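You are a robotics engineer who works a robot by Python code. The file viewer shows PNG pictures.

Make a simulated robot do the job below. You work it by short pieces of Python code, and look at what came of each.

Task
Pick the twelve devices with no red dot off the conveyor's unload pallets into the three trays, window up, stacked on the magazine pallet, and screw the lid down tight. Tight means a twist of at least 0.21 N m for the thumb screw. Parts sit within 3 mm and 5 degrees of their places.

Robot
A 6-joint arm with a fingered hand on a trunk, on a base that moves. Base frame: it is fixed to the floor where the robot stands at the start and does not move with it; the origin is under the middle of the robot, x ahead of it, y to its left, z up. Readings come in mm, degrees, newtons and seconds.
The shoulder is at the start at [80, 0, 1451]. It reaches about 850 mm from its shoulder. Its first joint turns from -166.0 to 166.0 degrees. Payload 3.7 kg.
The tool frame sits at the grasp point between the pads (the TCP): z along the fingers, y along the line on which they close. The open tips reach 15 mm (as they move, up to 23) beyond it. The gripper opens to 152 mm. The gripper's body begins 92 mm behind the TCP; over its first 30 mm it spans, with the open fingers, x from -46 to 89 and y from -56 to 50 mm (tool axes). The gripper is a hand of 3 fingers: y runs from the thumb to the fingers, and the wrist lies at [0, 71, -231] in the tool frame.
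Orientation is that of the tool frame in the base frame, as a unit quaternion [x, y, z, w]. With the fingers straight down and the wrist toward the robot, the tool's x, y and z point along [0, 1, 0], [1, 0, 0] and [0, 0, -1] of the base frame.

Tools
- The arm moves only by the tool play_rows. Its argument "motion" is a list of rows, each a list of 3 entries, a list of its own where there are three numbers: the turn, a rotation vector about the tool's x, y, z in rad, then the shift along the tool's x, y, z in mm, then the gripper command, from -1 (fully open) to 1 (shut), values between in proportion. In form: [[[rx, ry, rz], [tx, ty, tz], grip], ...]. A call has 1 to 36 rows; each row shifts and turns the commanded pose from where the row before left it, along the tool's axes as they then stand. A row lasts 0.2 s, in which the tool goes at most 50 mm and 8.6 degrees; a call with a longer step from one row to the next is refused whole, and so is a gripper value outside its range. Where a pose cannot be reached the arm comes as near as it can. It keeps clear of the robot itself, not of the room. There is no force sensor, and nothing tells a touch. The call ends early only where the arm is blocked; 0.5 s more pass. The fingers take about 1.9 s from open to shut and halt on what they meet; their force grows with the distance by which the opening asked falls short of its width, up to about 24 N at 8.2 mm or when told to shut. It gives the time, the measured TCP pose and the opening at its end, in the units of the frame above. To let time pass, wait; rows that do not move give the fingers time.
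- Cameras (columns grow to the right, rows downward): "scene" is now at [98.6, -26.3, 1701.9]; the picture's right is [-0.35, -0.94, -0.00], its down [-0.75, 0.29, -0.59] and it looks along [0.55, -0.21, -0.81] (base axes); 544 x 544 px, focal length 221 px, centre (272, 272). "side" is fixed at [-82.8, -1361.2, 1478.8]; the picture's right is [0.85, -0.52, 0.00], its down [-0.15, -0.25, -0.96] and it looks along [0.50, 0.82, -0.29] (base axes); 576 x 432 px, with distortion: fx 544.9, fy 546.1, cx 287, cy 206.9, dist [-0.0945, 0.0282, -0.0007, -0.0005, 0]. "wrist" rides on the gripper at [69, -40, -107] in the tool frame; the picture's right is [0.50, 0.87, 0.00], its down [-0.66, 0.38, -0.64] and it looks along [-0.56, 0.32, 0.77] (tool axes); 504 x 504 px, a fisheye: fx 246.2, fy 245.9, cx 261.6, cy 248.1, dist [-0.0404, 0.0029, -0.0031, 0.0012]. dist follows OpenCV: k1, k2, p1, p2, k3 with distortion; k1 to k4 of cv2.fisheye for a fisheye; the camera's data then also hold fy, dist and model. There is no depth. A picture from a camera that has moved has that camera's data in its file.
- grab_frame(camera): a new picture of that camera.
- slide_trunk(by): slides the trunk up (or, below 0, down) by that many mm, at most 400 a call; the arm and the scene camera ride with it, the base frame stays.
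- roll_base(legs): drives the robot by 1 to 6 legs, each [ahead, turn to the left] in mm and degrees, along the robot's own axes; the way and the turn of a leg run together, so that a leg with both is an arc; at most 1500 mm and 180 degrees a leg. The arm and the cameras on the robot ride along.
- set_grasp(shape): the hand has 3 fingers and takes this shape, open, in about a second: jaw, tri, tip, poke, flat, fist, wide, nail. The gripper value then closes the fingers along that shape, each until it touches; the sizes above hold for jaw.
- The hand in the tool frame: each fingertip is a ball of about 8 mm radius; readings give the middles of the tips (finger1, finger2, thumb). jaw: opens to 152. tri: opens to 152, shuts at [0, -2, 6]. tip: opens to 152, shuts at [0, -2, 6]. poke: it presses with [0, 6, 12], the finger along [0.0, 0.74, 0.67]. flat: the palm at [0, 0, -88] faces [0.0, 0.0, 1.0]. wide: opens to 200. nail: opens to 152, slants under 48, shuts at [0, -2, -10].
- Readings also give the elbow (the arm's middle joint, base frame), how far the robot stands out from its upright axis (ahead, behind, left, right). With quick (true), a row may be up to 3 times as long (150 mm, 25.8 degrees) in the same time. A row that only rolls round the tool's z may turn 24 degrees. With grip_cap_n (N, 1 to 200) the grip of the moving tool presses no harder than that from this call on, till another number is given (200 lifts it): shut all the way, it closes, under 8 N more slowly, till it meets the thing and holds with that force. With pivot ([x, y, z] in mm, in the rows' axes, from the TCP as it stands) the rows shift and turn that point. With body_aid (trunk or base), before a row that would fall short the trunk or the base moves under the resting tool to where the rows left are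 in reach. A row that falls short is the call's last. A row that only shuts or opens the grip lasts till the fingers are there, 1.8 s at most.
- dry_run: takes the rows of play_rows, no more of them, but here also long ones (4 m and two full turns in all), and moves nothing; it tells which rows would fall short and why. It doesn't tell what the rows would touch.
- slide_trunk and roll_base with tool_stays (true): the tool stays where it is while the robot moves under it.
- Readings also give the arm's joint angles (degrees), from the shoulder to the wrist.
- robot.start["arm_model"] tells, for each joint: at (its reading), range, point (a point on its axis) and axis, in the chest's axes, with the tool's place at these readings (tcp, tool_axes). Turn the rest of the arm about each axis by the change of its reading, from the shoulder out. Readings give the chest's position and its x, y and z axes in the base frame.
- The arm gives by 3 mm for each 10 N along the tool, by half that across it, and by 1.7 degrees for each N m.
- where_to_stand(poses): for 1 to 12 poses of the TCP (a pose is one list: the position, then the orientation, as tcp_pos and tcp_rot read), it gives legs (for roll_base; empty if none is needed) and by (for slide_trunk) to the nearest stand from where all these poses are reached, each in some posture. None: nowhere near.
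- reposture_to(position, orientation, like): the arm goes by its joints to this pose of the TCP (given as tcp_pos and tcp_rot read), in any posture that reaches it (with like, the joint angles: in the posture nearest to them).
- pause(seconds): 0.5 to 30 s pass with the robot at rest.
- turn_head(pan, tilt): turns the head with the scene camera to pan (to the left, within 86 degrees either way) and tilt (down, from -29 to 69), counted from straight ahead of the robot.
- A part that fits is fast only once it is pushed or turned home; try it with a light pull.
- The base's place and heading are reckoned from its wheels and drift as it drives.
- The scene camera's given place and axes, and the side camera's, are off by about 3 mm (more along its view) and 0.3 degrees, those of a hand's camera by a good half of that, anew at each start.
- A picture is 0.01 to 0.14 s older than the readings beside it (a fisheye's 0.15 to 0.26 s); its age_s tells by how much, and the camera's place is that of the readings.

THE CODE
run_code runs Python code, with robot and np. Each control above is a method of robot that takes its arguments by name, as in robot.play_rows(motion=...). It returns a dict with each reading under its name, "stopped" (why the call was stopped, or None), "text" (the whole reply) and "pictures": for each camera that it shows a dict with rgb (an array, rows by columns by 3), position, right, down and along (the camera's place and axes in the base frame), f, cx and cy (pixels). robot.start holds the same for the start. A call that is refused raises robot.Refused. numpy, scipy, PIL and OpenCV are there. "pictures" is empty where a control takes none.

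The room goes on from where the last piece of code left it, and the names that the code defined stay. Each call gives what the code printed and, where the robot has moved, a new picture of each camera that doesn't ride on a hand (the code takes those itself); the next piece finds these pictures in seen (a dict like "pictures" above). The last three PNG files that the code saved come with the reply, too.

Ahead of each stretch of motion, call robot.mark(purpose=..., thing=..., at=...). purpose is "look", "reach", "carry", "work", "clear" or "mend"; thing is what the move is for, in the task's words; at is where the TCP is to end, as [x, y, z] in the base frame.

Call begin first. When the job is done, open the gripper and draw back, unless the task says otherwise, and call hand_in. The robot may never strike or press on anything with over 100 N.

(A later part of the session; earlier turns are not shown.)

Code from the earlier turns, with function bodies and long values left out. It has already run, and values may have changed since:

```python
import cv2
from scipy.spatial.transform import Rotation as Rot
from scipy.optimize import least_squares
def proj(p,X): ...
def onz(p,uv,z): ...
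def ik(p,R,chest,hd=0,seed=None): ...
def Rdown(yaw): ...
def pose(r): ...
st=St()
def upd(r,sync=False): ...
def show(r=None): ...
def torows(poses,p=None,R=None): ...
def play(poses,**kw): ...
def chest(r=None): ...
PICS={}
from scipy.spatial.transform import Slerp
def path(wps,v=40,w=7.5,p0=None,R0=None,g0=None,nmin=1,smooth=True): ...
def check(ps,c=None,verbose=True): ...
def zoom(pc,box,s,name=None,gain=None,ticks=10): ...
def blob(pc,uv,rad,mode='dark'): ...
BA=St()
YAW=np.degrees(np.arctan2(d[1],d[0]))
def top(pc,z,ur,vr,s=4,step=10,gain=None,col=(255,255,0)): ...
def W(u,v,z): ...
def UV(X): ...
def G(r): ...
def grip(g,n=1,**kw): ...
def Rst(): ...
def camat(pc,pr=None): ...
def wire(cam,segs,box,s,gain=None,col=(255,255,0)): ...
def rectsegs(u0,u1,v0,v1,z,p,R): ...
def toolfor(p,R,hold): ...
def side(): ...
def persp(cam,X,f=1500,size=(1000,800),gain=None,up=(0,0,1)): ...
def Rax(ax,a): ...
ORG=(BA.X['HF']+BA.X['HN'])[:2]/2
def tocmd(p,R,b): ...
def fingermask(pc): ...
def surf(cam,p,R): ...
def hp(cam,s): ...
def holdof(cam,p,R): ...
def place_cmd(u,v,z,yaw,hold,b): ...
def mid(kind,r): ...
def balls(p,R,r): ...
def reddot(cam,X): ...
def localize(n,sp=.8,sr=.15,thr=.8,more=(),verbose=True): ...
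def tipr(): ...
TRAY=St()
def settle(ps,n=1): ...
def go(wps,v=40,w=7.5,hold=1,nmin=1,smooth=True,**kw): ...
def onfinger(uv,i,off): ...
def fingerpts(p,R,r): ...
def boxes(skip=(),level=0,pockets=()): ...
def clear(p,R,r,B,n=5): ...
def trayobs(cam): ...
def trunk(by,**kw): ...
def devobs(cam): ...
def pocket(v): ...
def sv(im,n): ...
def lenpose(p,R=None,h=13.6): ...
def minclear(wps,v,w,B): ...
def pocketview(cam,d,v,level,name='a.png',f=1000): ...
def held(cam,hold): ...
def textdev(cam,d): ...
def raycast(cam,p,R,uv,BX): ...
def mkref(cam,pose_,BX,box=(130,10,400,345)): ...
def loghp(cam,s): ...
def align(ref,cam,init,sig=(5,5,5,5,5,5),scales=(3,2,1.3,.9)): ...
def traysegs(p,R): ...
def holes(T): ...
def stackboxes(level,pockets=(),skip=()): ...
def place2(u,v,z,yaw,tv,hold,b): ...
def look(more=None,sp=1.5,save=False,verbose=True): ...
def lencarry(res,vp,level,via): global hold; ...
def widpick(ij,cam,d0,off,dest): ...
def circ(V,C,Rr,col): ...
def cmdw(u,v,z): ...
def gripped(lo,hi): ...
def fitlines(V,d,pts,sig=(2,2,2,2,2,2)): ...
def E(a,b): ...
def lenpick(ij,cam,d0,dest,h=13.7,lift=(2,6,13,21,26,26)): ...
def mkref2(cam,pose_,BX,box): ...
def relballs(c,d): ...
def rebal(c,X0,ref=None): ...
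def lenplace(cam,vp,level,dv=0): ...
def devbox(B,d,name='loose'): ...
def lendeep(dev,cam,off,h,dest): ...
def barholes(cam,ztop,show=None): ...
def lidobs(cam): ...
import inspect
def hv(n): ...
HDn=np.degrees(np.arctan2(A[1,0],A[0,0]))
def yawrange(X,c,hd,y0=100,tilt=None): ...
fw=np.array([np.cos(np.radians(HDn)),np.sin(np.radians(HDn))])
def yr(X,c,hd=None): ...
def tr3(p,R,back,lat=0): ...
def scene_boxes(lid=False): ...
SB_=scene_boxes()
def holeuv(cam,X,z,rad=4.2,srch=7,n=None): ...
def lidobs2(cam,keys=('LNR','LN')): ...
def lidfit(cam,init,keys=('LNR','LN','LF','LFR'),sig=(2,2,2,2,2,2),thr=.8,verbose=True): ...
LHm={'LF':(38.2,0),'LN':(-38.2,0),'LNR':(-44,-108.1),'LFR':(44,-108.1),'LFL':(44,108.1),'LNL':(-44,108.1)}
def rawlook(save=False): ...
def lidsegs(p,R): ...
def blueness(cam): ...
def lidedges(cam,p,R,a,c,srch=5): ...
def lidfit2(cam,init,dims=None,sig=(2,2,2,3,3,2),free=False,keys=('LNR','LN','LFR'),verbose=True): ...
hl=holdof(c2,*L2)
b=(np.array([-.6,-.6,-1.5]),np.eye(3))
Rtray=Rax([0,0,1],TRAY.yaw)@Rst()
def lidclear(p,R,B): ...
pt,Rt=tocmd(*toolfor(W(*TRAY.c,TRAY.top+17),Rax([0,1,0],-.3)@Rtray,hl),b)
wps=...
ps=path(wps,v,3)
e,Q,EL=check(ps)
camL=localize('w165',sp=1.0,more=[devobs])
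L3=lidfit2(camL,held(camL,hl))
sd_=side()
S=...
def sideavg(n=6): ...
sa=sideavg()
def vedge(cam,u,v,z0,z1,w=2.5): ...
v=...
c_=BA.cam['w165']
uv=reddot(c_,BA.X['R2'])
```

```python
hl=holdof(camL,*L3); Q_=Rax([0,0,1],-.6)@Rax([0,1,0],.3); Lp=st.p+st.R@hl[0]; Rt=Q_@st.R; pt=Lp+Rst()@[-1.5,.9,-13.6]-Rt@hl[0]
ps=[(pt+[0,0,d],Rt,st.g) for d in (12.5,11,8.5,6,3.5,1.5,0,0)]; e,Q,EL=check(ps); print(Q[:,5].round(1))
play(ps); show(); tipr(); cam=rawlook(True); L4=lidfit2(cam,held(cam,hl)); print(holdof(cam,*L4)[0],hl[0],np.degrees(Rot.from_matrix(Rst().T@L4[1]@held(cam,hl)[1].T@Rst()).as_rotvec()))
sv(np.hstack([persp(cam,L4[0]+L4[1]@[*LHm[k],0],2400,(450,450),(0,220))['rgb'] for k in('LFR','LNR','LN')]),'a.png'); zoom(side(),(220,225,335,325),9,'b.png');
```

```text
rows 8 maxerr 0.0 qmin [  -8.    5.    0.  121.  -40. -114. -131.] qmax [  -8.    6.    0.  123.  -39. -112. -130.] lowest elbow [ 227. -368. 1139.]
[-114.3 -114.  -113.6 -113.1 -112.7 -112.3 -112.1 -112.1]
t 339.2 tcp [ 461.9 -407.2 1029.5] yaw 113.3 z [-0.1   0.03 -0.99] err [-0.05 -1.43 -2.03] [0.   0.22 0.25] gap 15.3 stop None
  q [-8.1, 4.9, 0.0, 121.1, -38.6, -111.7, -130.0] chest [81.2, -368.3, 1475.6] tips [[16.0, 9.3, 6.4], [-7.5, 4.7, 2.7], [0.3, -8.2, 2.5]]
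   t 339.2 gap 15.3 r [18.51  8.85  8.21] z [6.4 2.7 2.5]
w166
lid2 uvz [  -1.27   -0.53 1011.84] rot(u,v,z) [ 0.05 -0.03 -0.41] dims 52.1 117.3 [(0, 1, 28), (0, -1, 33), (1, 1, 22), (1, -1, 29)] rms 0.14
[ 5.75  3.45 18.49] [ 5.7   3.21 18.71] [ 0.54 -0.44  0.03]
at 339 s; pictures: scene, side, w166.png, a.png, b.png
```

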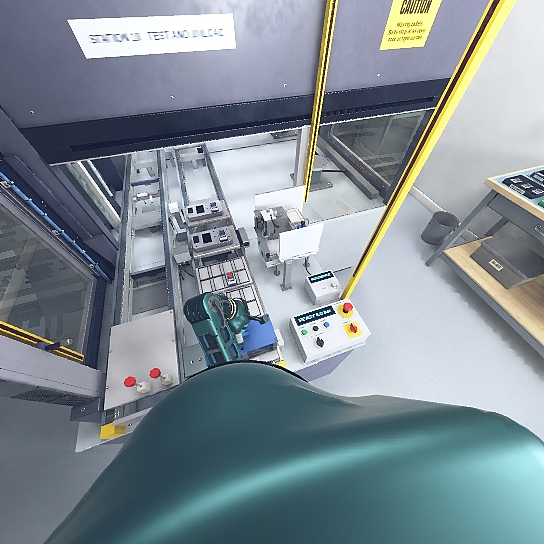

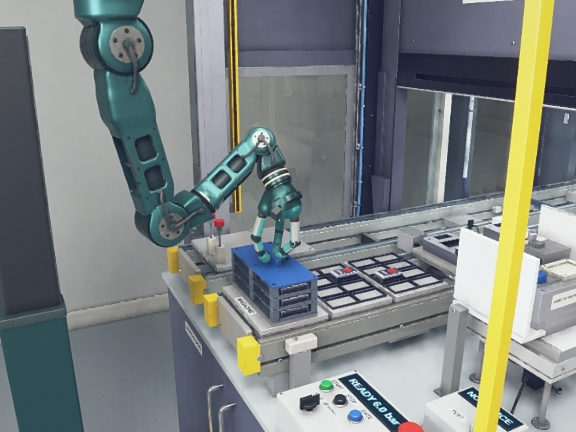

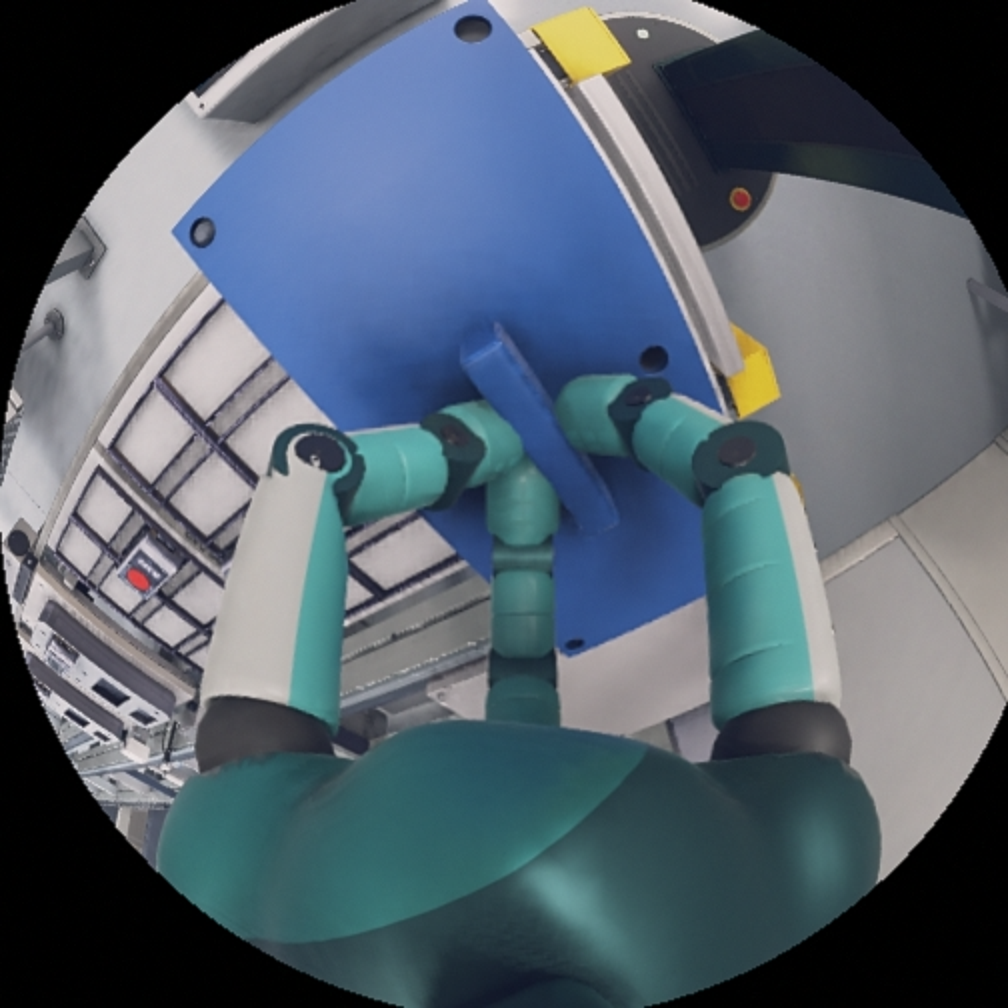

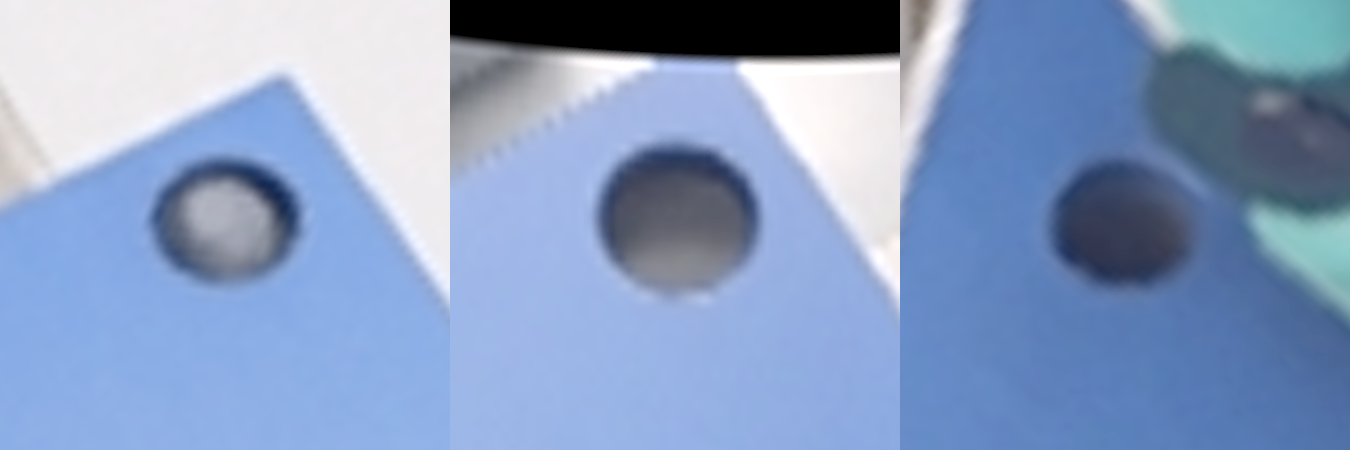

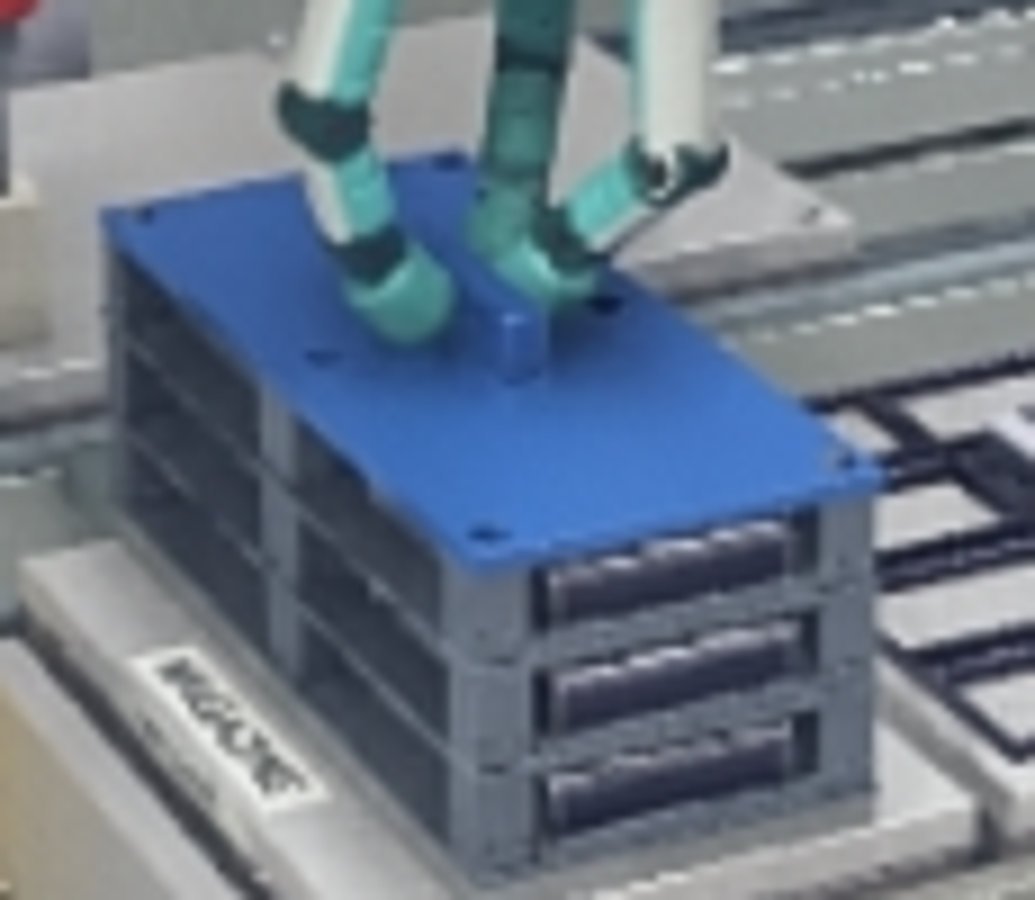

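```python
robot.mark(purpose='clear',thing='lid',at=(st.p+[0,0,40]).tolist())
grip(G(25),2); tipr(); cam=rawlook(True); L5=lidfit2(cam,L4); lidfit(cam,L5,keys=('LNR','LN','LF','LFR'),sig=(2,2,2,.1,.1,2))
sv(np.hstack([persp(cam,L5[0]+L5[1]@[*LHm[k],0],2400,(400,400),(0,160))['rgb'] for k in('LFR','LN','LF')]),'a.png')
sa=sideavg(); sa['rgb']=sa['rgb'].astype(np.uint8); zoom(sa,(220,225,335,325),10,'b.png',(0,200));
```

```text
t 340.4 tcp [ 461.  -406.9 1031.9] yaw 113.3 z [-0.1   0.02 -0.99] err [-0.95 -1.13  0.37] [-0.33  0.15  0.26] gap 36.2 stop None
  q [-8.2, 5.0, 0.0, 121.2, -38.8, -111.8, -130.1] chest [81.2, -366.8, 1475.7] tips [[21.3, 12.7, 5.8], [-22.5, 13.5, 6.9], [0.6, -26.2, 5.7]]
   t 340.4 gap 36.2 r [24.8  26.24 26.21] z [5.8 6.9 5.7]
w167
lid2 uvz [  -1.42   -0.43 1012.79] rot(u,v,z) [-0.2   0.25 -0.4 ] dims 52.1 117.3 [(0, 1, 30), (0, -1, 32), (1, 1, 25), (1, -1, 29)] rms 0.14
lid uvz [  -1.17   -0.28 1010.83] rot(u,v,z) [-0.19  0.25 -0.53] dx [ 0.25  0.15 -1.95  0.    0.   -0.13] [('LNR', 0.87), ('LF', 0.83)] [ 0. -0.  0.  0.]
at 340 s; pictures: scene, side, w167.png, a.png, b.png
```

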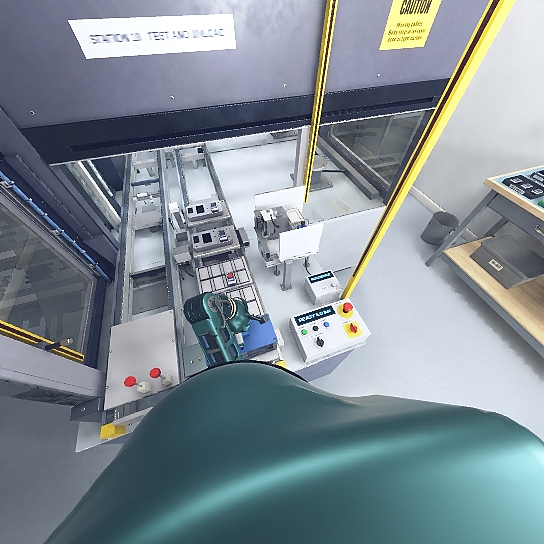

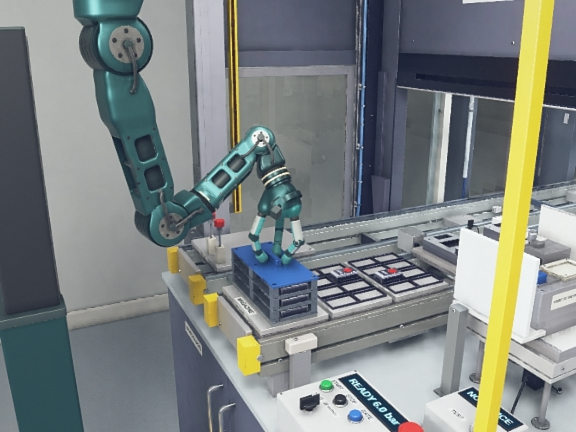

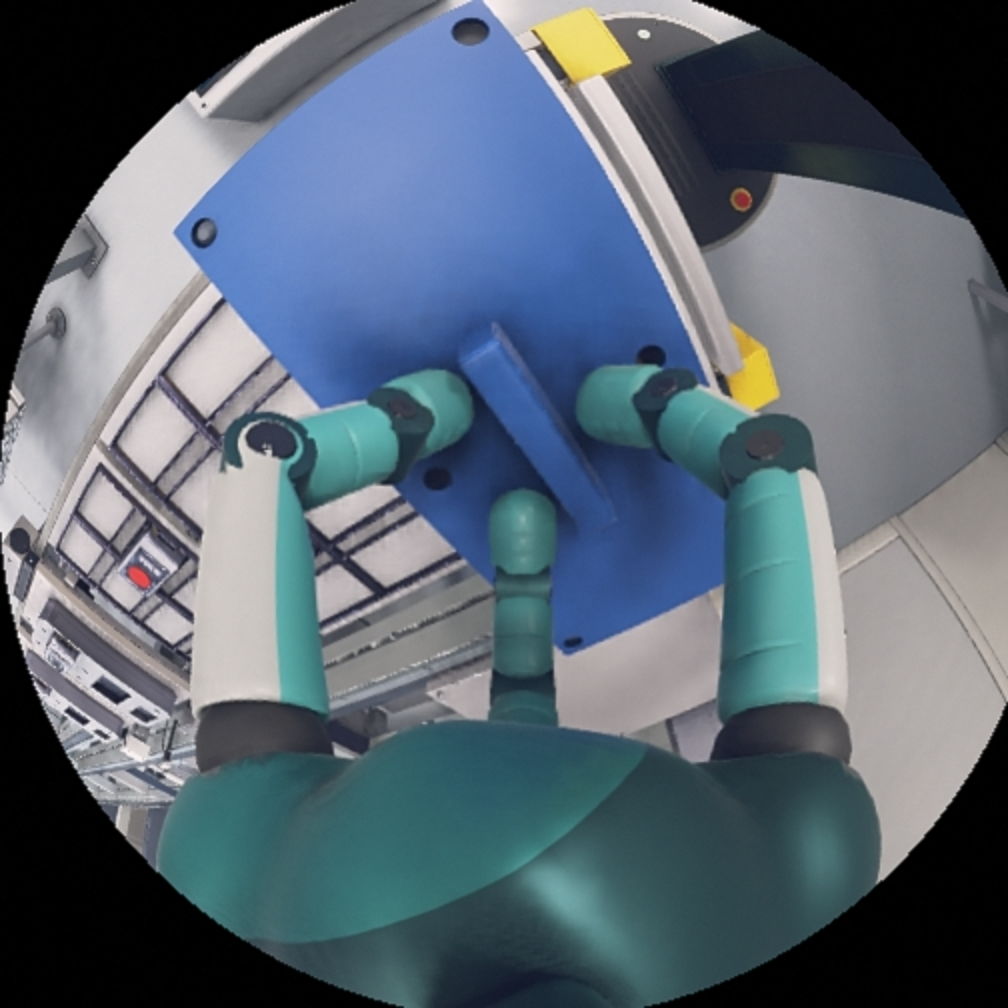

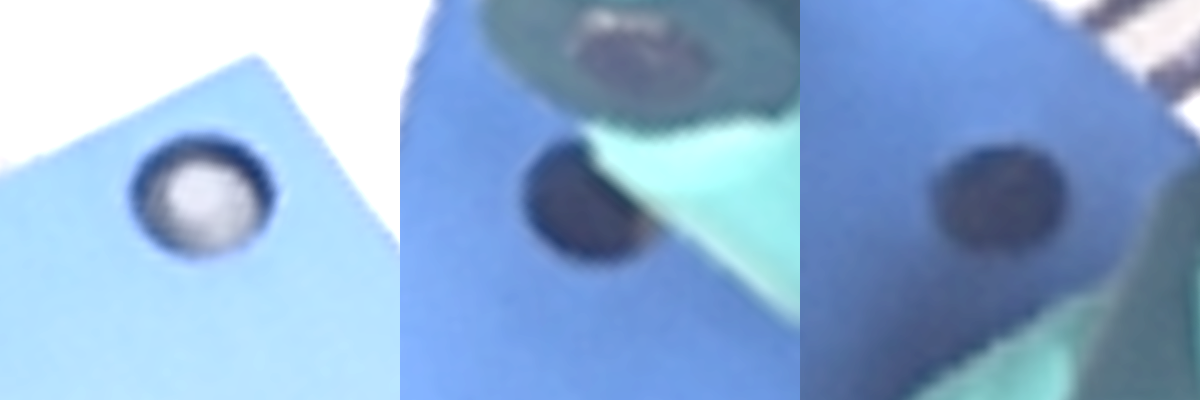

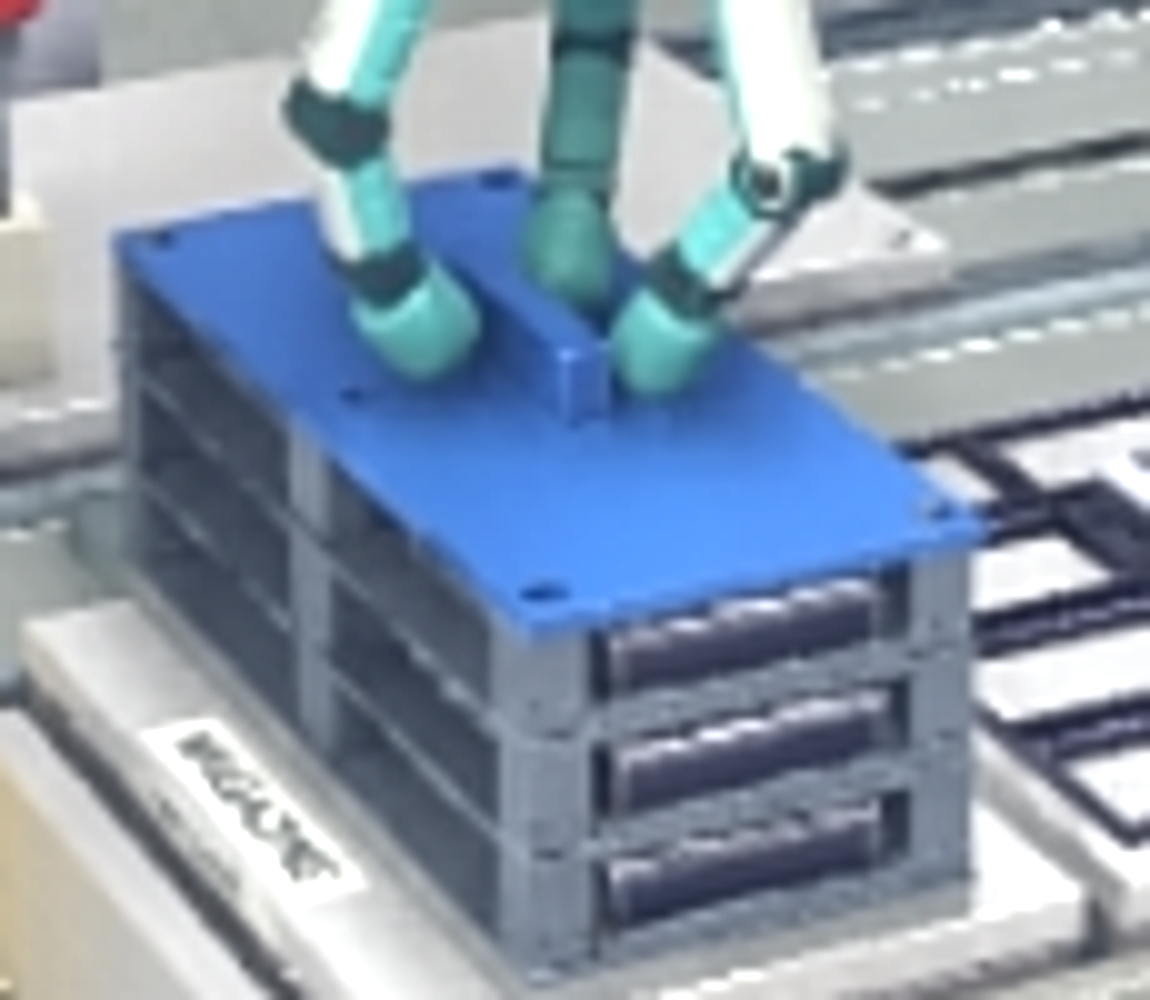

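```python
c161=BA.cam['w161']; c162=BA.cam['w162']; c164=BA.cam['w164']
Vs=[persp(c,W(-31,326,1005),520,(480,800),(10,220)) for c in (c161,c162,c164)]
ims=[]
for V in Vs:
    S=[(W(-31,326,z)-V['right']*15,W(-31,326,z)+V['right']*15) for z in (965.5,1000,1010,1020,1030,1040)]+[(W(-31,326,920),W(-31,326,1050))]
    ims.append(wire(V,S,(0,0,480,800),1))
sv(np.hstack(ims),'a.png')
S=[(W(-31-15,v_,z),W(-31+15,v_,z)) for z in (921,965.5,1000,1020,1040) for v_ in (256,)]+[(W(-31,v_,920),W(-31,v_,1050)) for v_ in(256,326)]
print([n for n in PICS if PICS[n]['rgb'].shape[0]==432])
sv(wire(sa,S,(195,200,245,275),14,gain=(0,220)),'b.png')
```

```text
['D6', 'D12']
at 340 s; pictures: a.png, b.png
```

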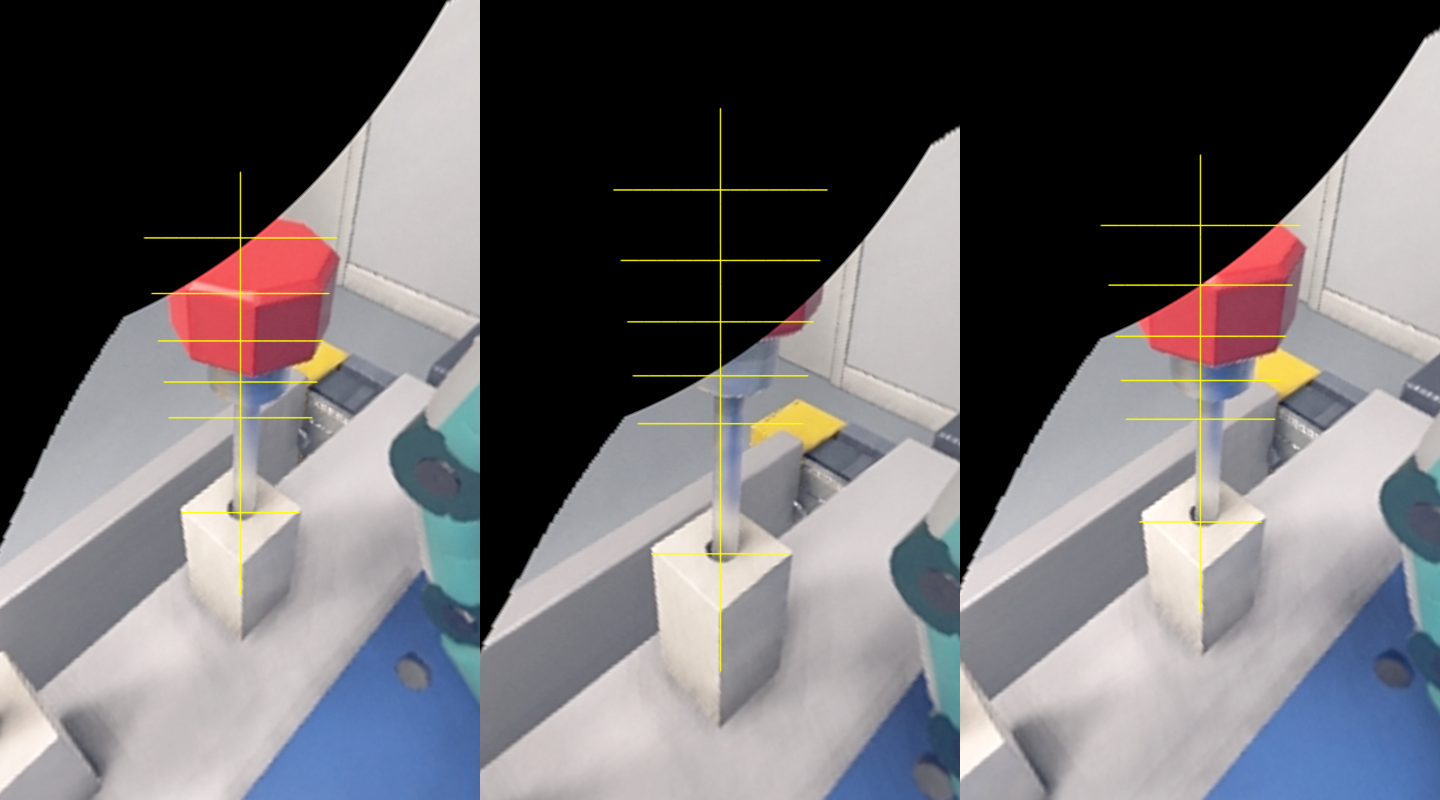

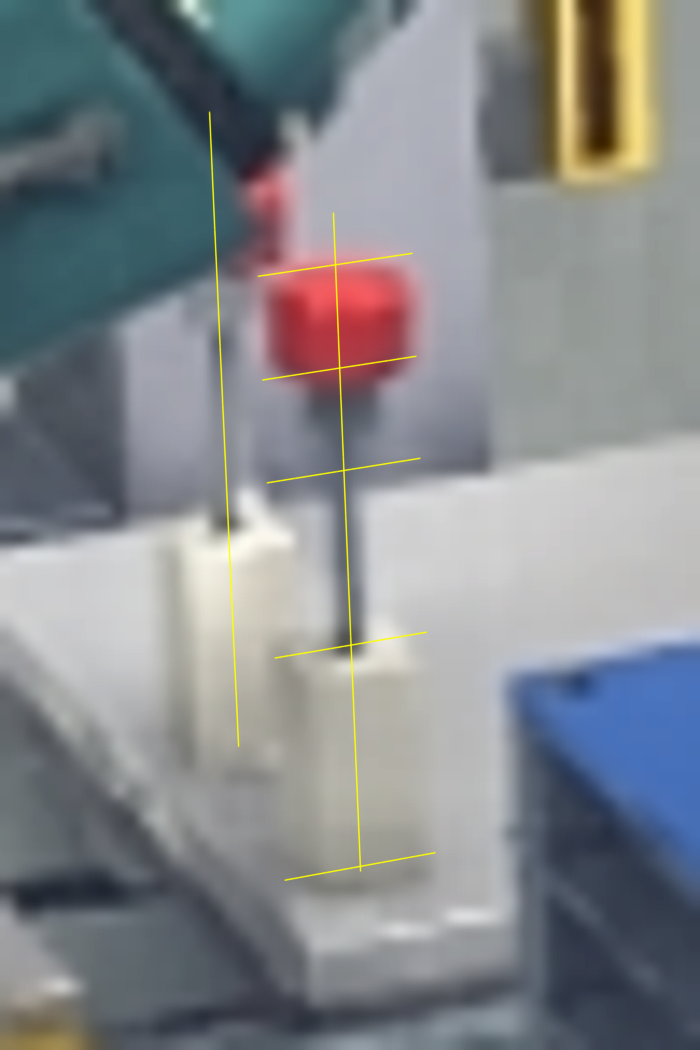

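```python
def Rscrew(yaw,al=0):
    R=Rdown(yaw+YAW); return R@Rot.from_rotvec([np.radians(al),0,0]).as_matrix()
print((Rscrew(0,10)@[0,71,-231]).round(1),(Rscrew(0,-10)@[0,71,-231]).round(1))
sg=1 if np.linalg.norm((Rscrew(0,10)@[0,71,-231])[:2])<71 else -1
def Rscrew(yaw,al=0): return Rdown(yaw+YAW)@Rot.from_rotvec([sg*np.radians(al),0,0]).as_matrix()
def srange(X,c,al,hd=None,step=10):
    hd=HDn if hd is None else hd; q=np.radians([0,25,0,90,-10,-85,-160]); y=160; out=None; q4=999
    while y>-180:
        R=Rscrew(y,al); qn,e=ik(X-R@[0,0,8.5],R,c,hd,q); d=np.degrees(qn)
        if e>.1 or d[3]>146 or d[3]<14 or d[5]<-114 or abs(d[6])>171: break
        q=qn; out=y; q4=min(q4,d[3]); y-=step
    return out,int(q4)
cc=np.array(st.r['chest position']); print(cc)
for al in (0,5,8,12):
    print('tilt',al,[(back,srange(W(38,0,1034),np.r_[cc[:2]-back*fw,1475.5],al)) for back in (150,165,180,195,210,225)])
```

```text
[109.6  -9.8 215.2] [ 29.7  -2.7 239.8]
[  81.2 -366.8 1475.7]
tilt 0 [(150, (90, 73)), (165, (80, 62)), (180, (70, 49)), (195, (60, 28)), (210, (70, 20)), (225, (90, 33))]
tilt 5 [(150, (90, 74)), (165, (80, 65)), (180, (70, 55)), (195, (60, 42)), (210, (60, 27)), (225, (80, 28))]
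tilt 8 [(150, (90, 75)), (165, (80, 67)), (180, (70, 58)), (195, (60, 47)), (210, (40, 24)), (225, (70, 24))]
tilt 12 [(150, (90, 75)), (165, (80, 69)), (180, (70, 61)), (195, (60, 53)), (210, (50, 42)), (225, (30, 17))]
at 340 s; pictures: none, as the robot has not moved
```

```python
for al in (12,16,20):
    print('tilt',al,[(back,srange(W(38,0,1034),np.r_[cc[:2]-back*fw,1475.5],al)) for back in (215,225,232,240,250,260)])
cand=lambda back:np.r_[cc[:2]-back*fw,1475.5]
for back in (195,205,215,230,270):
    c=cand(back); print(back,'screw',[srange(W(u,0,1034),c,0,step=5) for u in(38,-38)],'high',[yr(W(u,0,1140),c) for u in(38,-38)],'holders',[yr(W(-31,v_,z),c) for v_ in(256,326) for z in (1038,1092,1140)])
```

```text
tilt 12 [(215, (40, 36)), (225, (30, 17)), (232, (60, 17)), (240, (90, 22)), (250, (120, 22)), (260, (160, 18))]
tilt 16 [(215, (50, 46)), (225, (30, 39)), (232, (-170, 32)), (240, (-10, 17)), (250, (None, 999)), (260, (None, 999))]
tilt 20 [(215, (50, 36)), (225, (40, 24)), (232, (None, 999)), (240, (None, 999)), (250, (None, 999)), (260, (None, 999))]
195 screw [(55, 18), (90, 83)] high [(100, 170), (120, 160)] holders [(90, 200), (110, 200), (130, 190), (130, 200), (110, 200), (100, 200)]
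205 screw [(65, 18), (90, 80)] high [(90, 170), (120, 160)] holders [(100, 200), (110, 200), (120, 190), (130, 200), (120, 200), (110, 200)]
215 screw [(75, 22), (85, 74)] high [(90, 170), (120, 160)] holders [(100, 200), (100, 200), (120, 190), (140, 200), (130, 200), (120, 200)]
230 screw [(90, 27), (80, 66)] high [(70, 170), (110, 170)] holders [(110, 200), (100, 190), (110, 190), (150, 200), (130, 200), (130, 200)]
270 screw [(120, 20), (55, 21)] high [(100, 170), (100, 170)] holders [(140, 190), (130, 190), (120, 190), None, (160, 200), (150, 200)]
at 340 s; pictures: none, as the robot has not moved
```

```python
ims=[]
for c in (BA.cam['w167'],camat(PICS['w1'],pose(PICS['w1']['r'])),camat(PICS['w2'],pose(PICS['w2']['r']))):
    im=top(c,0,(-1300,100),(-700,700),.34,step=100); 
    for back,col in((0,(0,255,0)),(280,(255,0,0))):
        u,v,_=UV(np.r_[cc[:2]-back*fw,0]); cv2.circle(im,(int((700-v)*.34),int((100-u)*.34)),int(304*.34),col,1)
    ims.append(im)
sv(np.hstack(ims),'a.png')
sv(robot.start['pictures']['scene']['rgb'],'b.png')
```

```text
at 340 s; pictures: a.png, b.png
```

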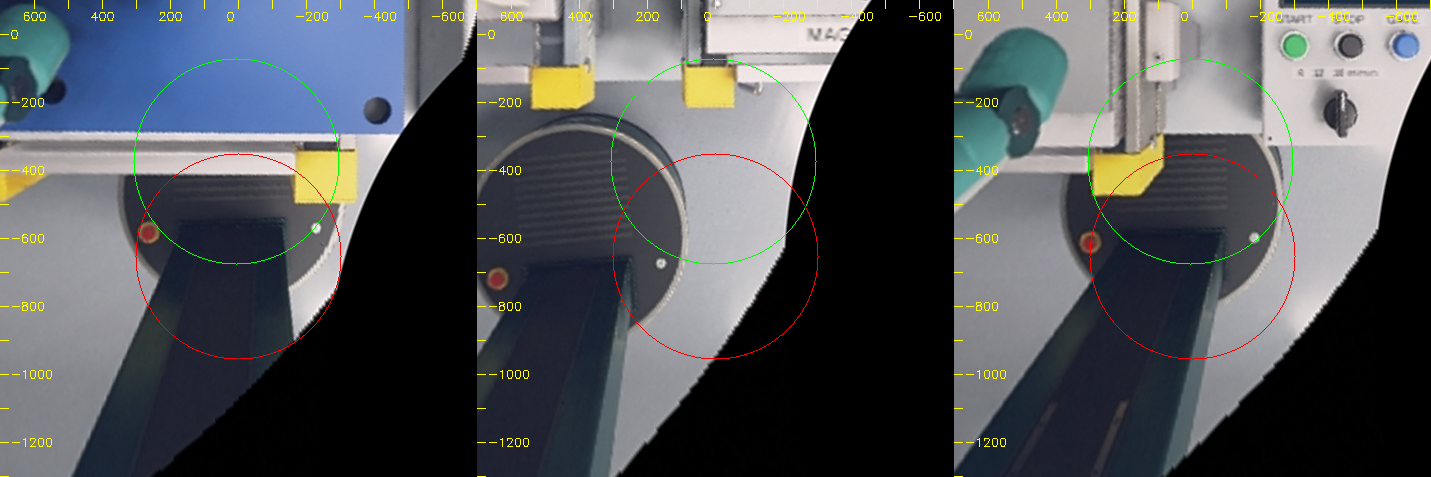

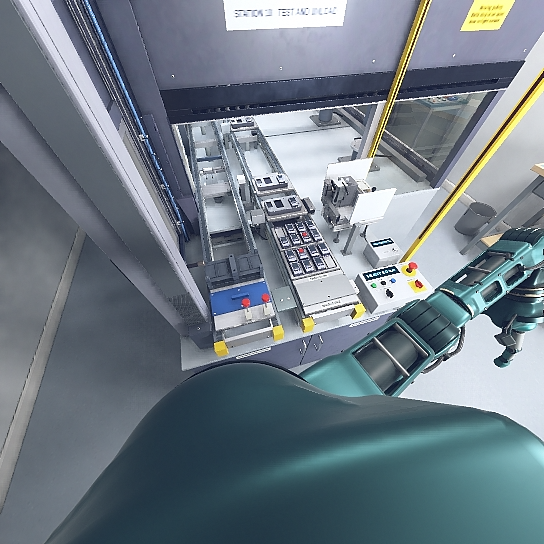

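```python
BACK=200.; Rs=Rscrew(160); hov=W(-31,256,1072); pre=hov+np.r_[BACK*fw,0]
p=st.p.copy(); Rm=Slerp([0,1],Rot.from_matrix([st.R,Rs]))
wps=[(p+Rst()@[.5,0,14],Rm(.12).as_matrix(),None),(p+Rst()@[12,12,33],Rm(.5).as_matrix(),None),(W(95,130,1072),Rs,None),(pre,Rs,G(26))]; v=[8,18,45,45]
ps=path(wps,v,7); e,Q,EL=check(ps); print(Q[:,5].round(),Q[:,6].round())
def lidboxes():
    B={'lid':([-53,-118,925],[52,118,1011.5]),'handle':([-6.2,-35.5,1011],[5,35.5,1030.2])}; return B
LB=lidboxes(); print([clear(p_,R_,[46-38*g_]*3,LB,1)[0][:2] for p_,R_,g_ in ps]); print(clear(st.p,st.R,[25]*3,LB,2))
print(robot.dry_run(motion=torows(ps))['text'][:200])
```

```text
rows 14 maxerr 0.0 qmin [ -33.    5.    0.   78.  -38. -112. -148.] qmax [  -8.   37.    0.  129.  -27.  -89. -131.] lowest elbow [ 225. -366. 1139.]
[-112. -112. -111. -110. -108. -106. -105. -103.  -99.  -97.  -96.  -93.  -91.  -89.] [-131. -133. -136. -140. -144. -147. -148. -147. -147. -145. -141. -137. -134. -132.]
[(2.0, 'lid'), (4.7, 'handle'), (5.5, 'handle'), (10.5, 'handle'), (15.0, 'handle'), (18.0, 'handle'), (22.8, 'handle'), (41.0, 'lid'), (44.2, 'lid'), (55.9, 'lid'), (81.1, 'lid'), (109.7, 'lid'), (134.9, 'lid'), (148.2, 'lid')]
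[(-0.7, 'lid', 2, 0.0), (4.2, 'handle', 2, 0.0)]
every row is in reach
fingertips at the last pose, as now bent (base frame): [[625.0, -176.0, 1063.0], [644.0, -136.0, 1063.0], [670.0, -172.0, 1063.0]]
at 340 s; pictures: scene, side
```

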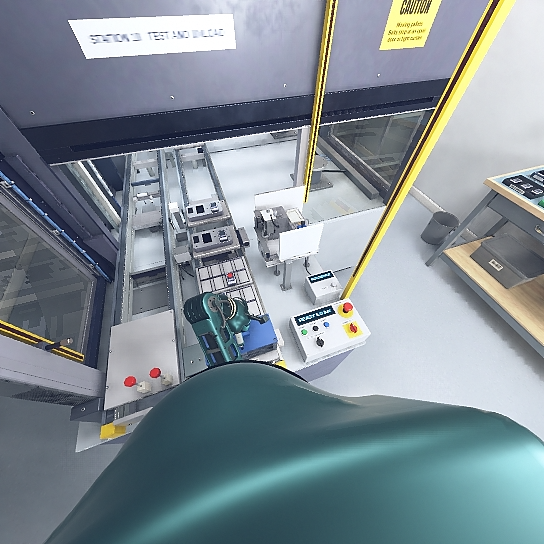

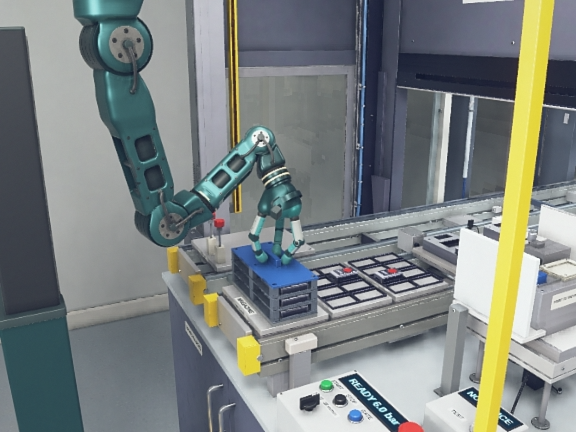

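```python
go(wps,v,7,hold=0)
robot.mark(purpose='reach',thing='thumb screw',at=W(-31,256,1038).tolist())
p0_,R0_=st.p.copy(),st.R.copy(); m0=pose(st.r); ch0=chest()
r=robot.roll_base(legs=[[-BACK,0.]]); upd(r); print(r['text'][:900]); ch1=chest()
dR=ch1[1]@ch0[1].T; st.p=ch1[0]+dR@(p0_-ch0[0]); st.R=dR@R0_; show(); print(UV(st.p))
cam=rawlook(True); sv(top(cam,965.5,(-90,30),(200,380),6,gain=(0,230)),'a.png')
```

```text
rows 14 maxerr 0.0 qmin [ -33.    5.    0.   78.  -38. -112. -148.] qmax [  -8.   37.    0.  129.  -27.  -89. -131.] lowest elbow [ 225. -366. 1139.]
t 343.7 tcp [ 646.1 -159.7 1068.9] yaw 154.9 z [-0.01 -0.   -1.  ] err [-0.22  0.39 -3.1 ] [-0.18  0.29  0.07] gap 34.9 stop None
  q [-33.5, 36.9, 0.0, 77.5, -31.8, -89.2, -131.9] chest [81.5, -367.1, 1476.0] tips [[21.3, 12.7, 5.8], [-23.2, 12.8, 5.9], [0.6, -26.2, 5.7]]
time_s: 345.8
tcp_pos: [443.2, -146.7, 1070.4]
tcp_rot: [-0.538, 0.843, -0.001, -0.002]
finger_gap: 34.9
shape: jaw
fingertips: [[21.3, 12.7, 5.8], [-23.2, 12.8, 5.9], [0.6, -26.2, 5.7]]
joint angles: [-33.5, 36.8, 0.0, 77.6, -31.8, -89.2, -131.9]
elbow: [162.2, -243.3, 1222.4]
trunk travel left (down, up): [-836.0, 4.0]
robot x, y, heading: [-119.2, -353.7, -3.3]
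stands out: [616.0, 268.0, 325.0, 304.0]
chest position: [-122.2, -354.8, 1475.9]
chest axes: [[0.9982, -0.0607, 0.0023], [0.0607, 0.9982, 0.0], [-0.0023, 0.0002, 1.0]]
head pan, tilt: [-20.8, 53.8]
t 345.8 tcp [ 443.2 -146.7 1070.4] yaw 155.1 z [-0. -0. -1.] err [-0.07  0.17 -2.81] [-0.22  0.26  0.14] gap 34.9 stop None
  q [-33.5, 36.8, 0.0, 77.6, -31.8, -89.2, -131.9] chest [-122.2, -354.8, 1475.9] tips [[21.3, 12.7, 5.8], [-23.2, 12.8, 5.9], [0.6, -26.2, 5.7]]
[ -34.49  256.45 1073.21]
w168
at 346 s; pictures: scene, side, w168.png, a.png
```

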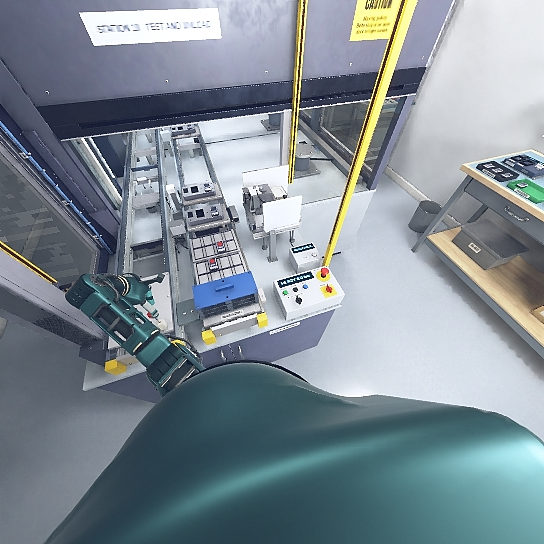

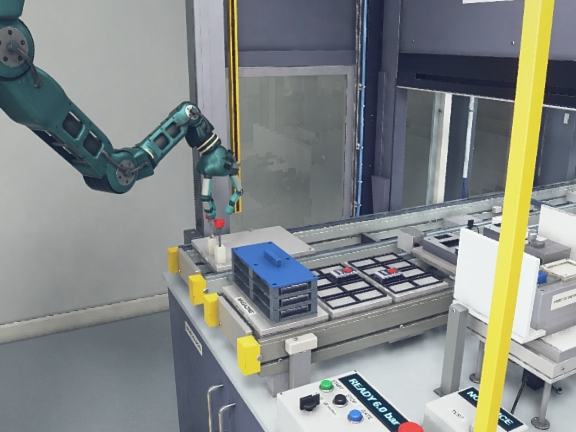

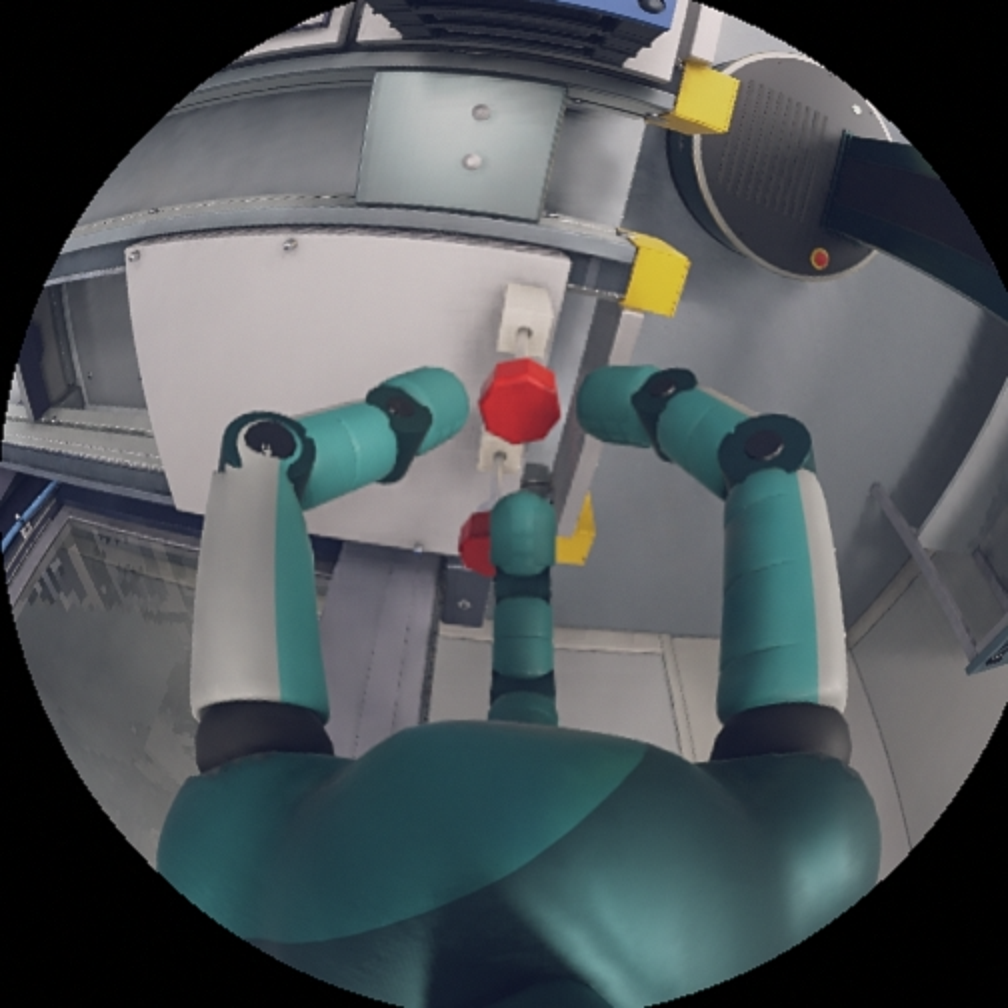

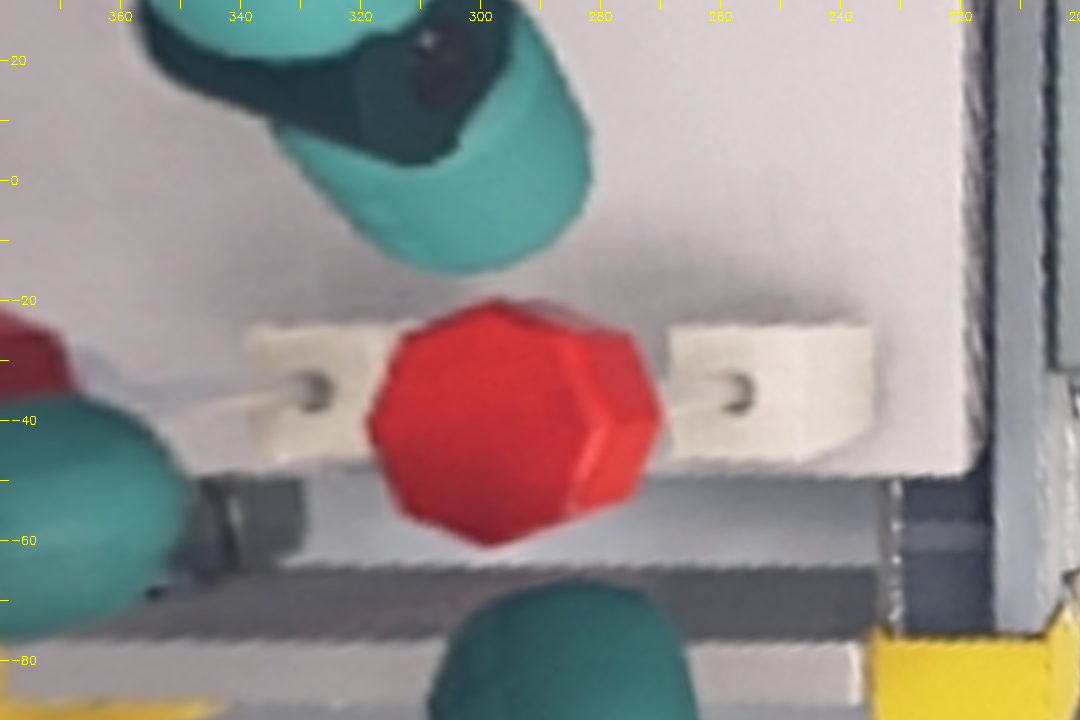

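```python
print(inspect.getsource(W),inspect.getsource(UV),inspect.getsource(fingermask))
ORG0=np.array(ORG,float).copy()
for k in('B1','B2'):
    uv=blob(cam,proj(cam,BA.X[k]+Rst()@[-4.5,1,0])[0],5,'bright'); print(k,UV(onz(cam,uv,BA.X[k][2])[0])-UV(BA.X[k]))
for n in ('w161','w162','w164'):
    sv(top(BA.cam[n],965.5,(-50,-10),(240,345),8,step=5,gain=(0,230)),n+'t.png')
sv(np.vstack([top(BA.cam[n],965.5,(-55,-10),(235,345),9,step=5,gain=(0,230)) for n in ('w161','w168')]),'a.png')
from scipy.spatial import ConvexHull
def redmap(cam):
    im=cv2.GaussianBlur(cam['rgb'].astype(np.float32),(0,0),.5); return im[...,0]-.5*(im[...,1]+im[...,2])
KN=dict(r=13.9,h=16,ch=1.2)
def knobverts(p,R,r=None,h=None):
    r=r or KN['r']; h=h or KN['h']; a=np.radians(np.arange(8)*45); c=KN['ch']
    return np.vstack([np.c_[rr*np.cos(a),rr*np.sin(a),np.full(8,z)] for rr,z in((r-c,0),(r,-c),(r,-h+c),(r-c,-h))])@R.T+p
def knobpts(cam,p,R):
    Rm=redmap(cam); c=proj(cam,p+R@[0,0,-6])[0]; rad=np.linalg.norm(proj(cam,knobverts(p,R))-c,axis=1).max()
    from skimage import measure
def knobcontour(cam,p,R):
    Rm=redmap(cam); c=proj(cam,p+R@[0,0,-6])[0]; S=3; big=cv2.resize(Rm,None,fx=S,fy=S,interpolation=cv2.INTER_CUBIC); ci=((c+.5)*S).astype(int)
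    lvl=np.median(big[ci[1]-15:ci[1]+15,ci[0]-15:ci[0]+15]); n,lab=cv2.connectedComponents((big>lvl*.45).astype(np.uint8)); m=(lab==lab[ci[1],ci[0]]).astype(np.uint8)
    C=max(cv2.findContours(m,cv2.RETR_EXTERNAL,cv2.CHAIN_APPROX_NONE)[0],key=len)[:,0].astype(float); C=(C+.5)/S-.5
    im=cam['rgb'].astype(np.float32); g=((im[...,1]-im[...,0])>12)&((im[...,1]-im[...,2])>-4); g=cv2.dilate(g.astype(np.uint8),np.ones((7,7),np.uint8))
    return C[g[C[:,1].round().astype(int),C[:,0].round().astype(int)]==0][::2]
def knobfit(cam,p0,R0,sig=(3,3,2,.3,.3,30),free=False,verbose=True):
    C=knobcontour(cam,p0,R0); mk=lambda x:(p0+Rst()@x[:3],Rot.from_rotvec(Rst()@np.radians([x[3],x[4],0])).as_matrix()@R0@Rot.from_euler('z',x[5],degrees=True).as_matrix())
    def f(x):
        E_=ConvexHull(proj(cam,knobverts(*mk(x),KN['r']+x[6],KN['h']+x[7]))).equations; return np.r_[(C@E_[:,:2].T+E_[:,2]).max(1)/1.0,x[:6]/np.array(sig),x[6:]/(2 if free else .01)]
    rs=[least_squares(f,np.r_[0,0,0,0,0,a,0,0],loss='soft_l1',diff_step=None,x_scale=[1,1,1,1,1,5,1,1]) for a in(-15,0,15)]; r=min(rs,key=lambda r:r.cost); p,R=mk(r.x)
    ang=(np.degrees(np.arctan2(*(Rst().T@R[:,0])[[1,0]])))%45
    if verbose: print('knob',UV(p).round(2),'angle %.1f'%ang,'tilt',r.x[3:5].round(1),'size',(KN['r']+r.x[6]).round(2),(KN['h']+r.x[7]).round(2),len(C),'rms %.2f'%r.fun[:-8].std())
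    return p,R
def knobsegs(p,R):
    V_=knobverts(p,R).reshape(4,8,3); return [(V_[j,i],V_[j,(i+1)%8]) for j in(0,3) for i in range(8)]+[(V_[1,i],V_[2,i]) for i in range(8)]
K=knobfit(cam,W(-36,257,1037),Rst(),sig=(3,3,.05,.1,.1,30),free=True)
sv(wire(cam,knobsegs(*K),(215,135,305,245),8),'b.png')
```

```text
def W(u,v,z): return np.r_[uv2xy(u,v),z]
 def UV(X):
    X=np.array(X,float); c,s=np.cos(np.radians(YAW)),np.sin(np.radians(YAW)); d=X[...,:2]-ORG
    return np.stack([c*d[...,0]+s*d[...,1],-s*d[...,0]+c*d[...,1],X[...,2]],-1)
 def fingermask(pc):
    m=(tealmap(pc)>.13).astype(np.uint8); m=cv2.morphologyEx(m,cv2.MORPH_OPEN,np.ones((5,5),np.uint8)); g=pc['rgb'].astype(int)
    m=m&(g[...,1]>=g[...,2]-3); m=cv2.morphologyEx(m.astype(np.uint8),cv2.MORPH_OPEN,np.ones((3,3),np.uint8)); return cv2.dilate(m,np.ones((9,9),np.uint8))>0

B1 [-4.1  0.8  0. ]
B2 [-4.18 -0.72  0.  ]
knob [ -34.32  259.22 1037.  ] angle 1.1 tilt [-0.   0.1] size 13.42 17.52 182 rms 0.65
at 346 s; pictures: w164t.png, a.png, b.png
```

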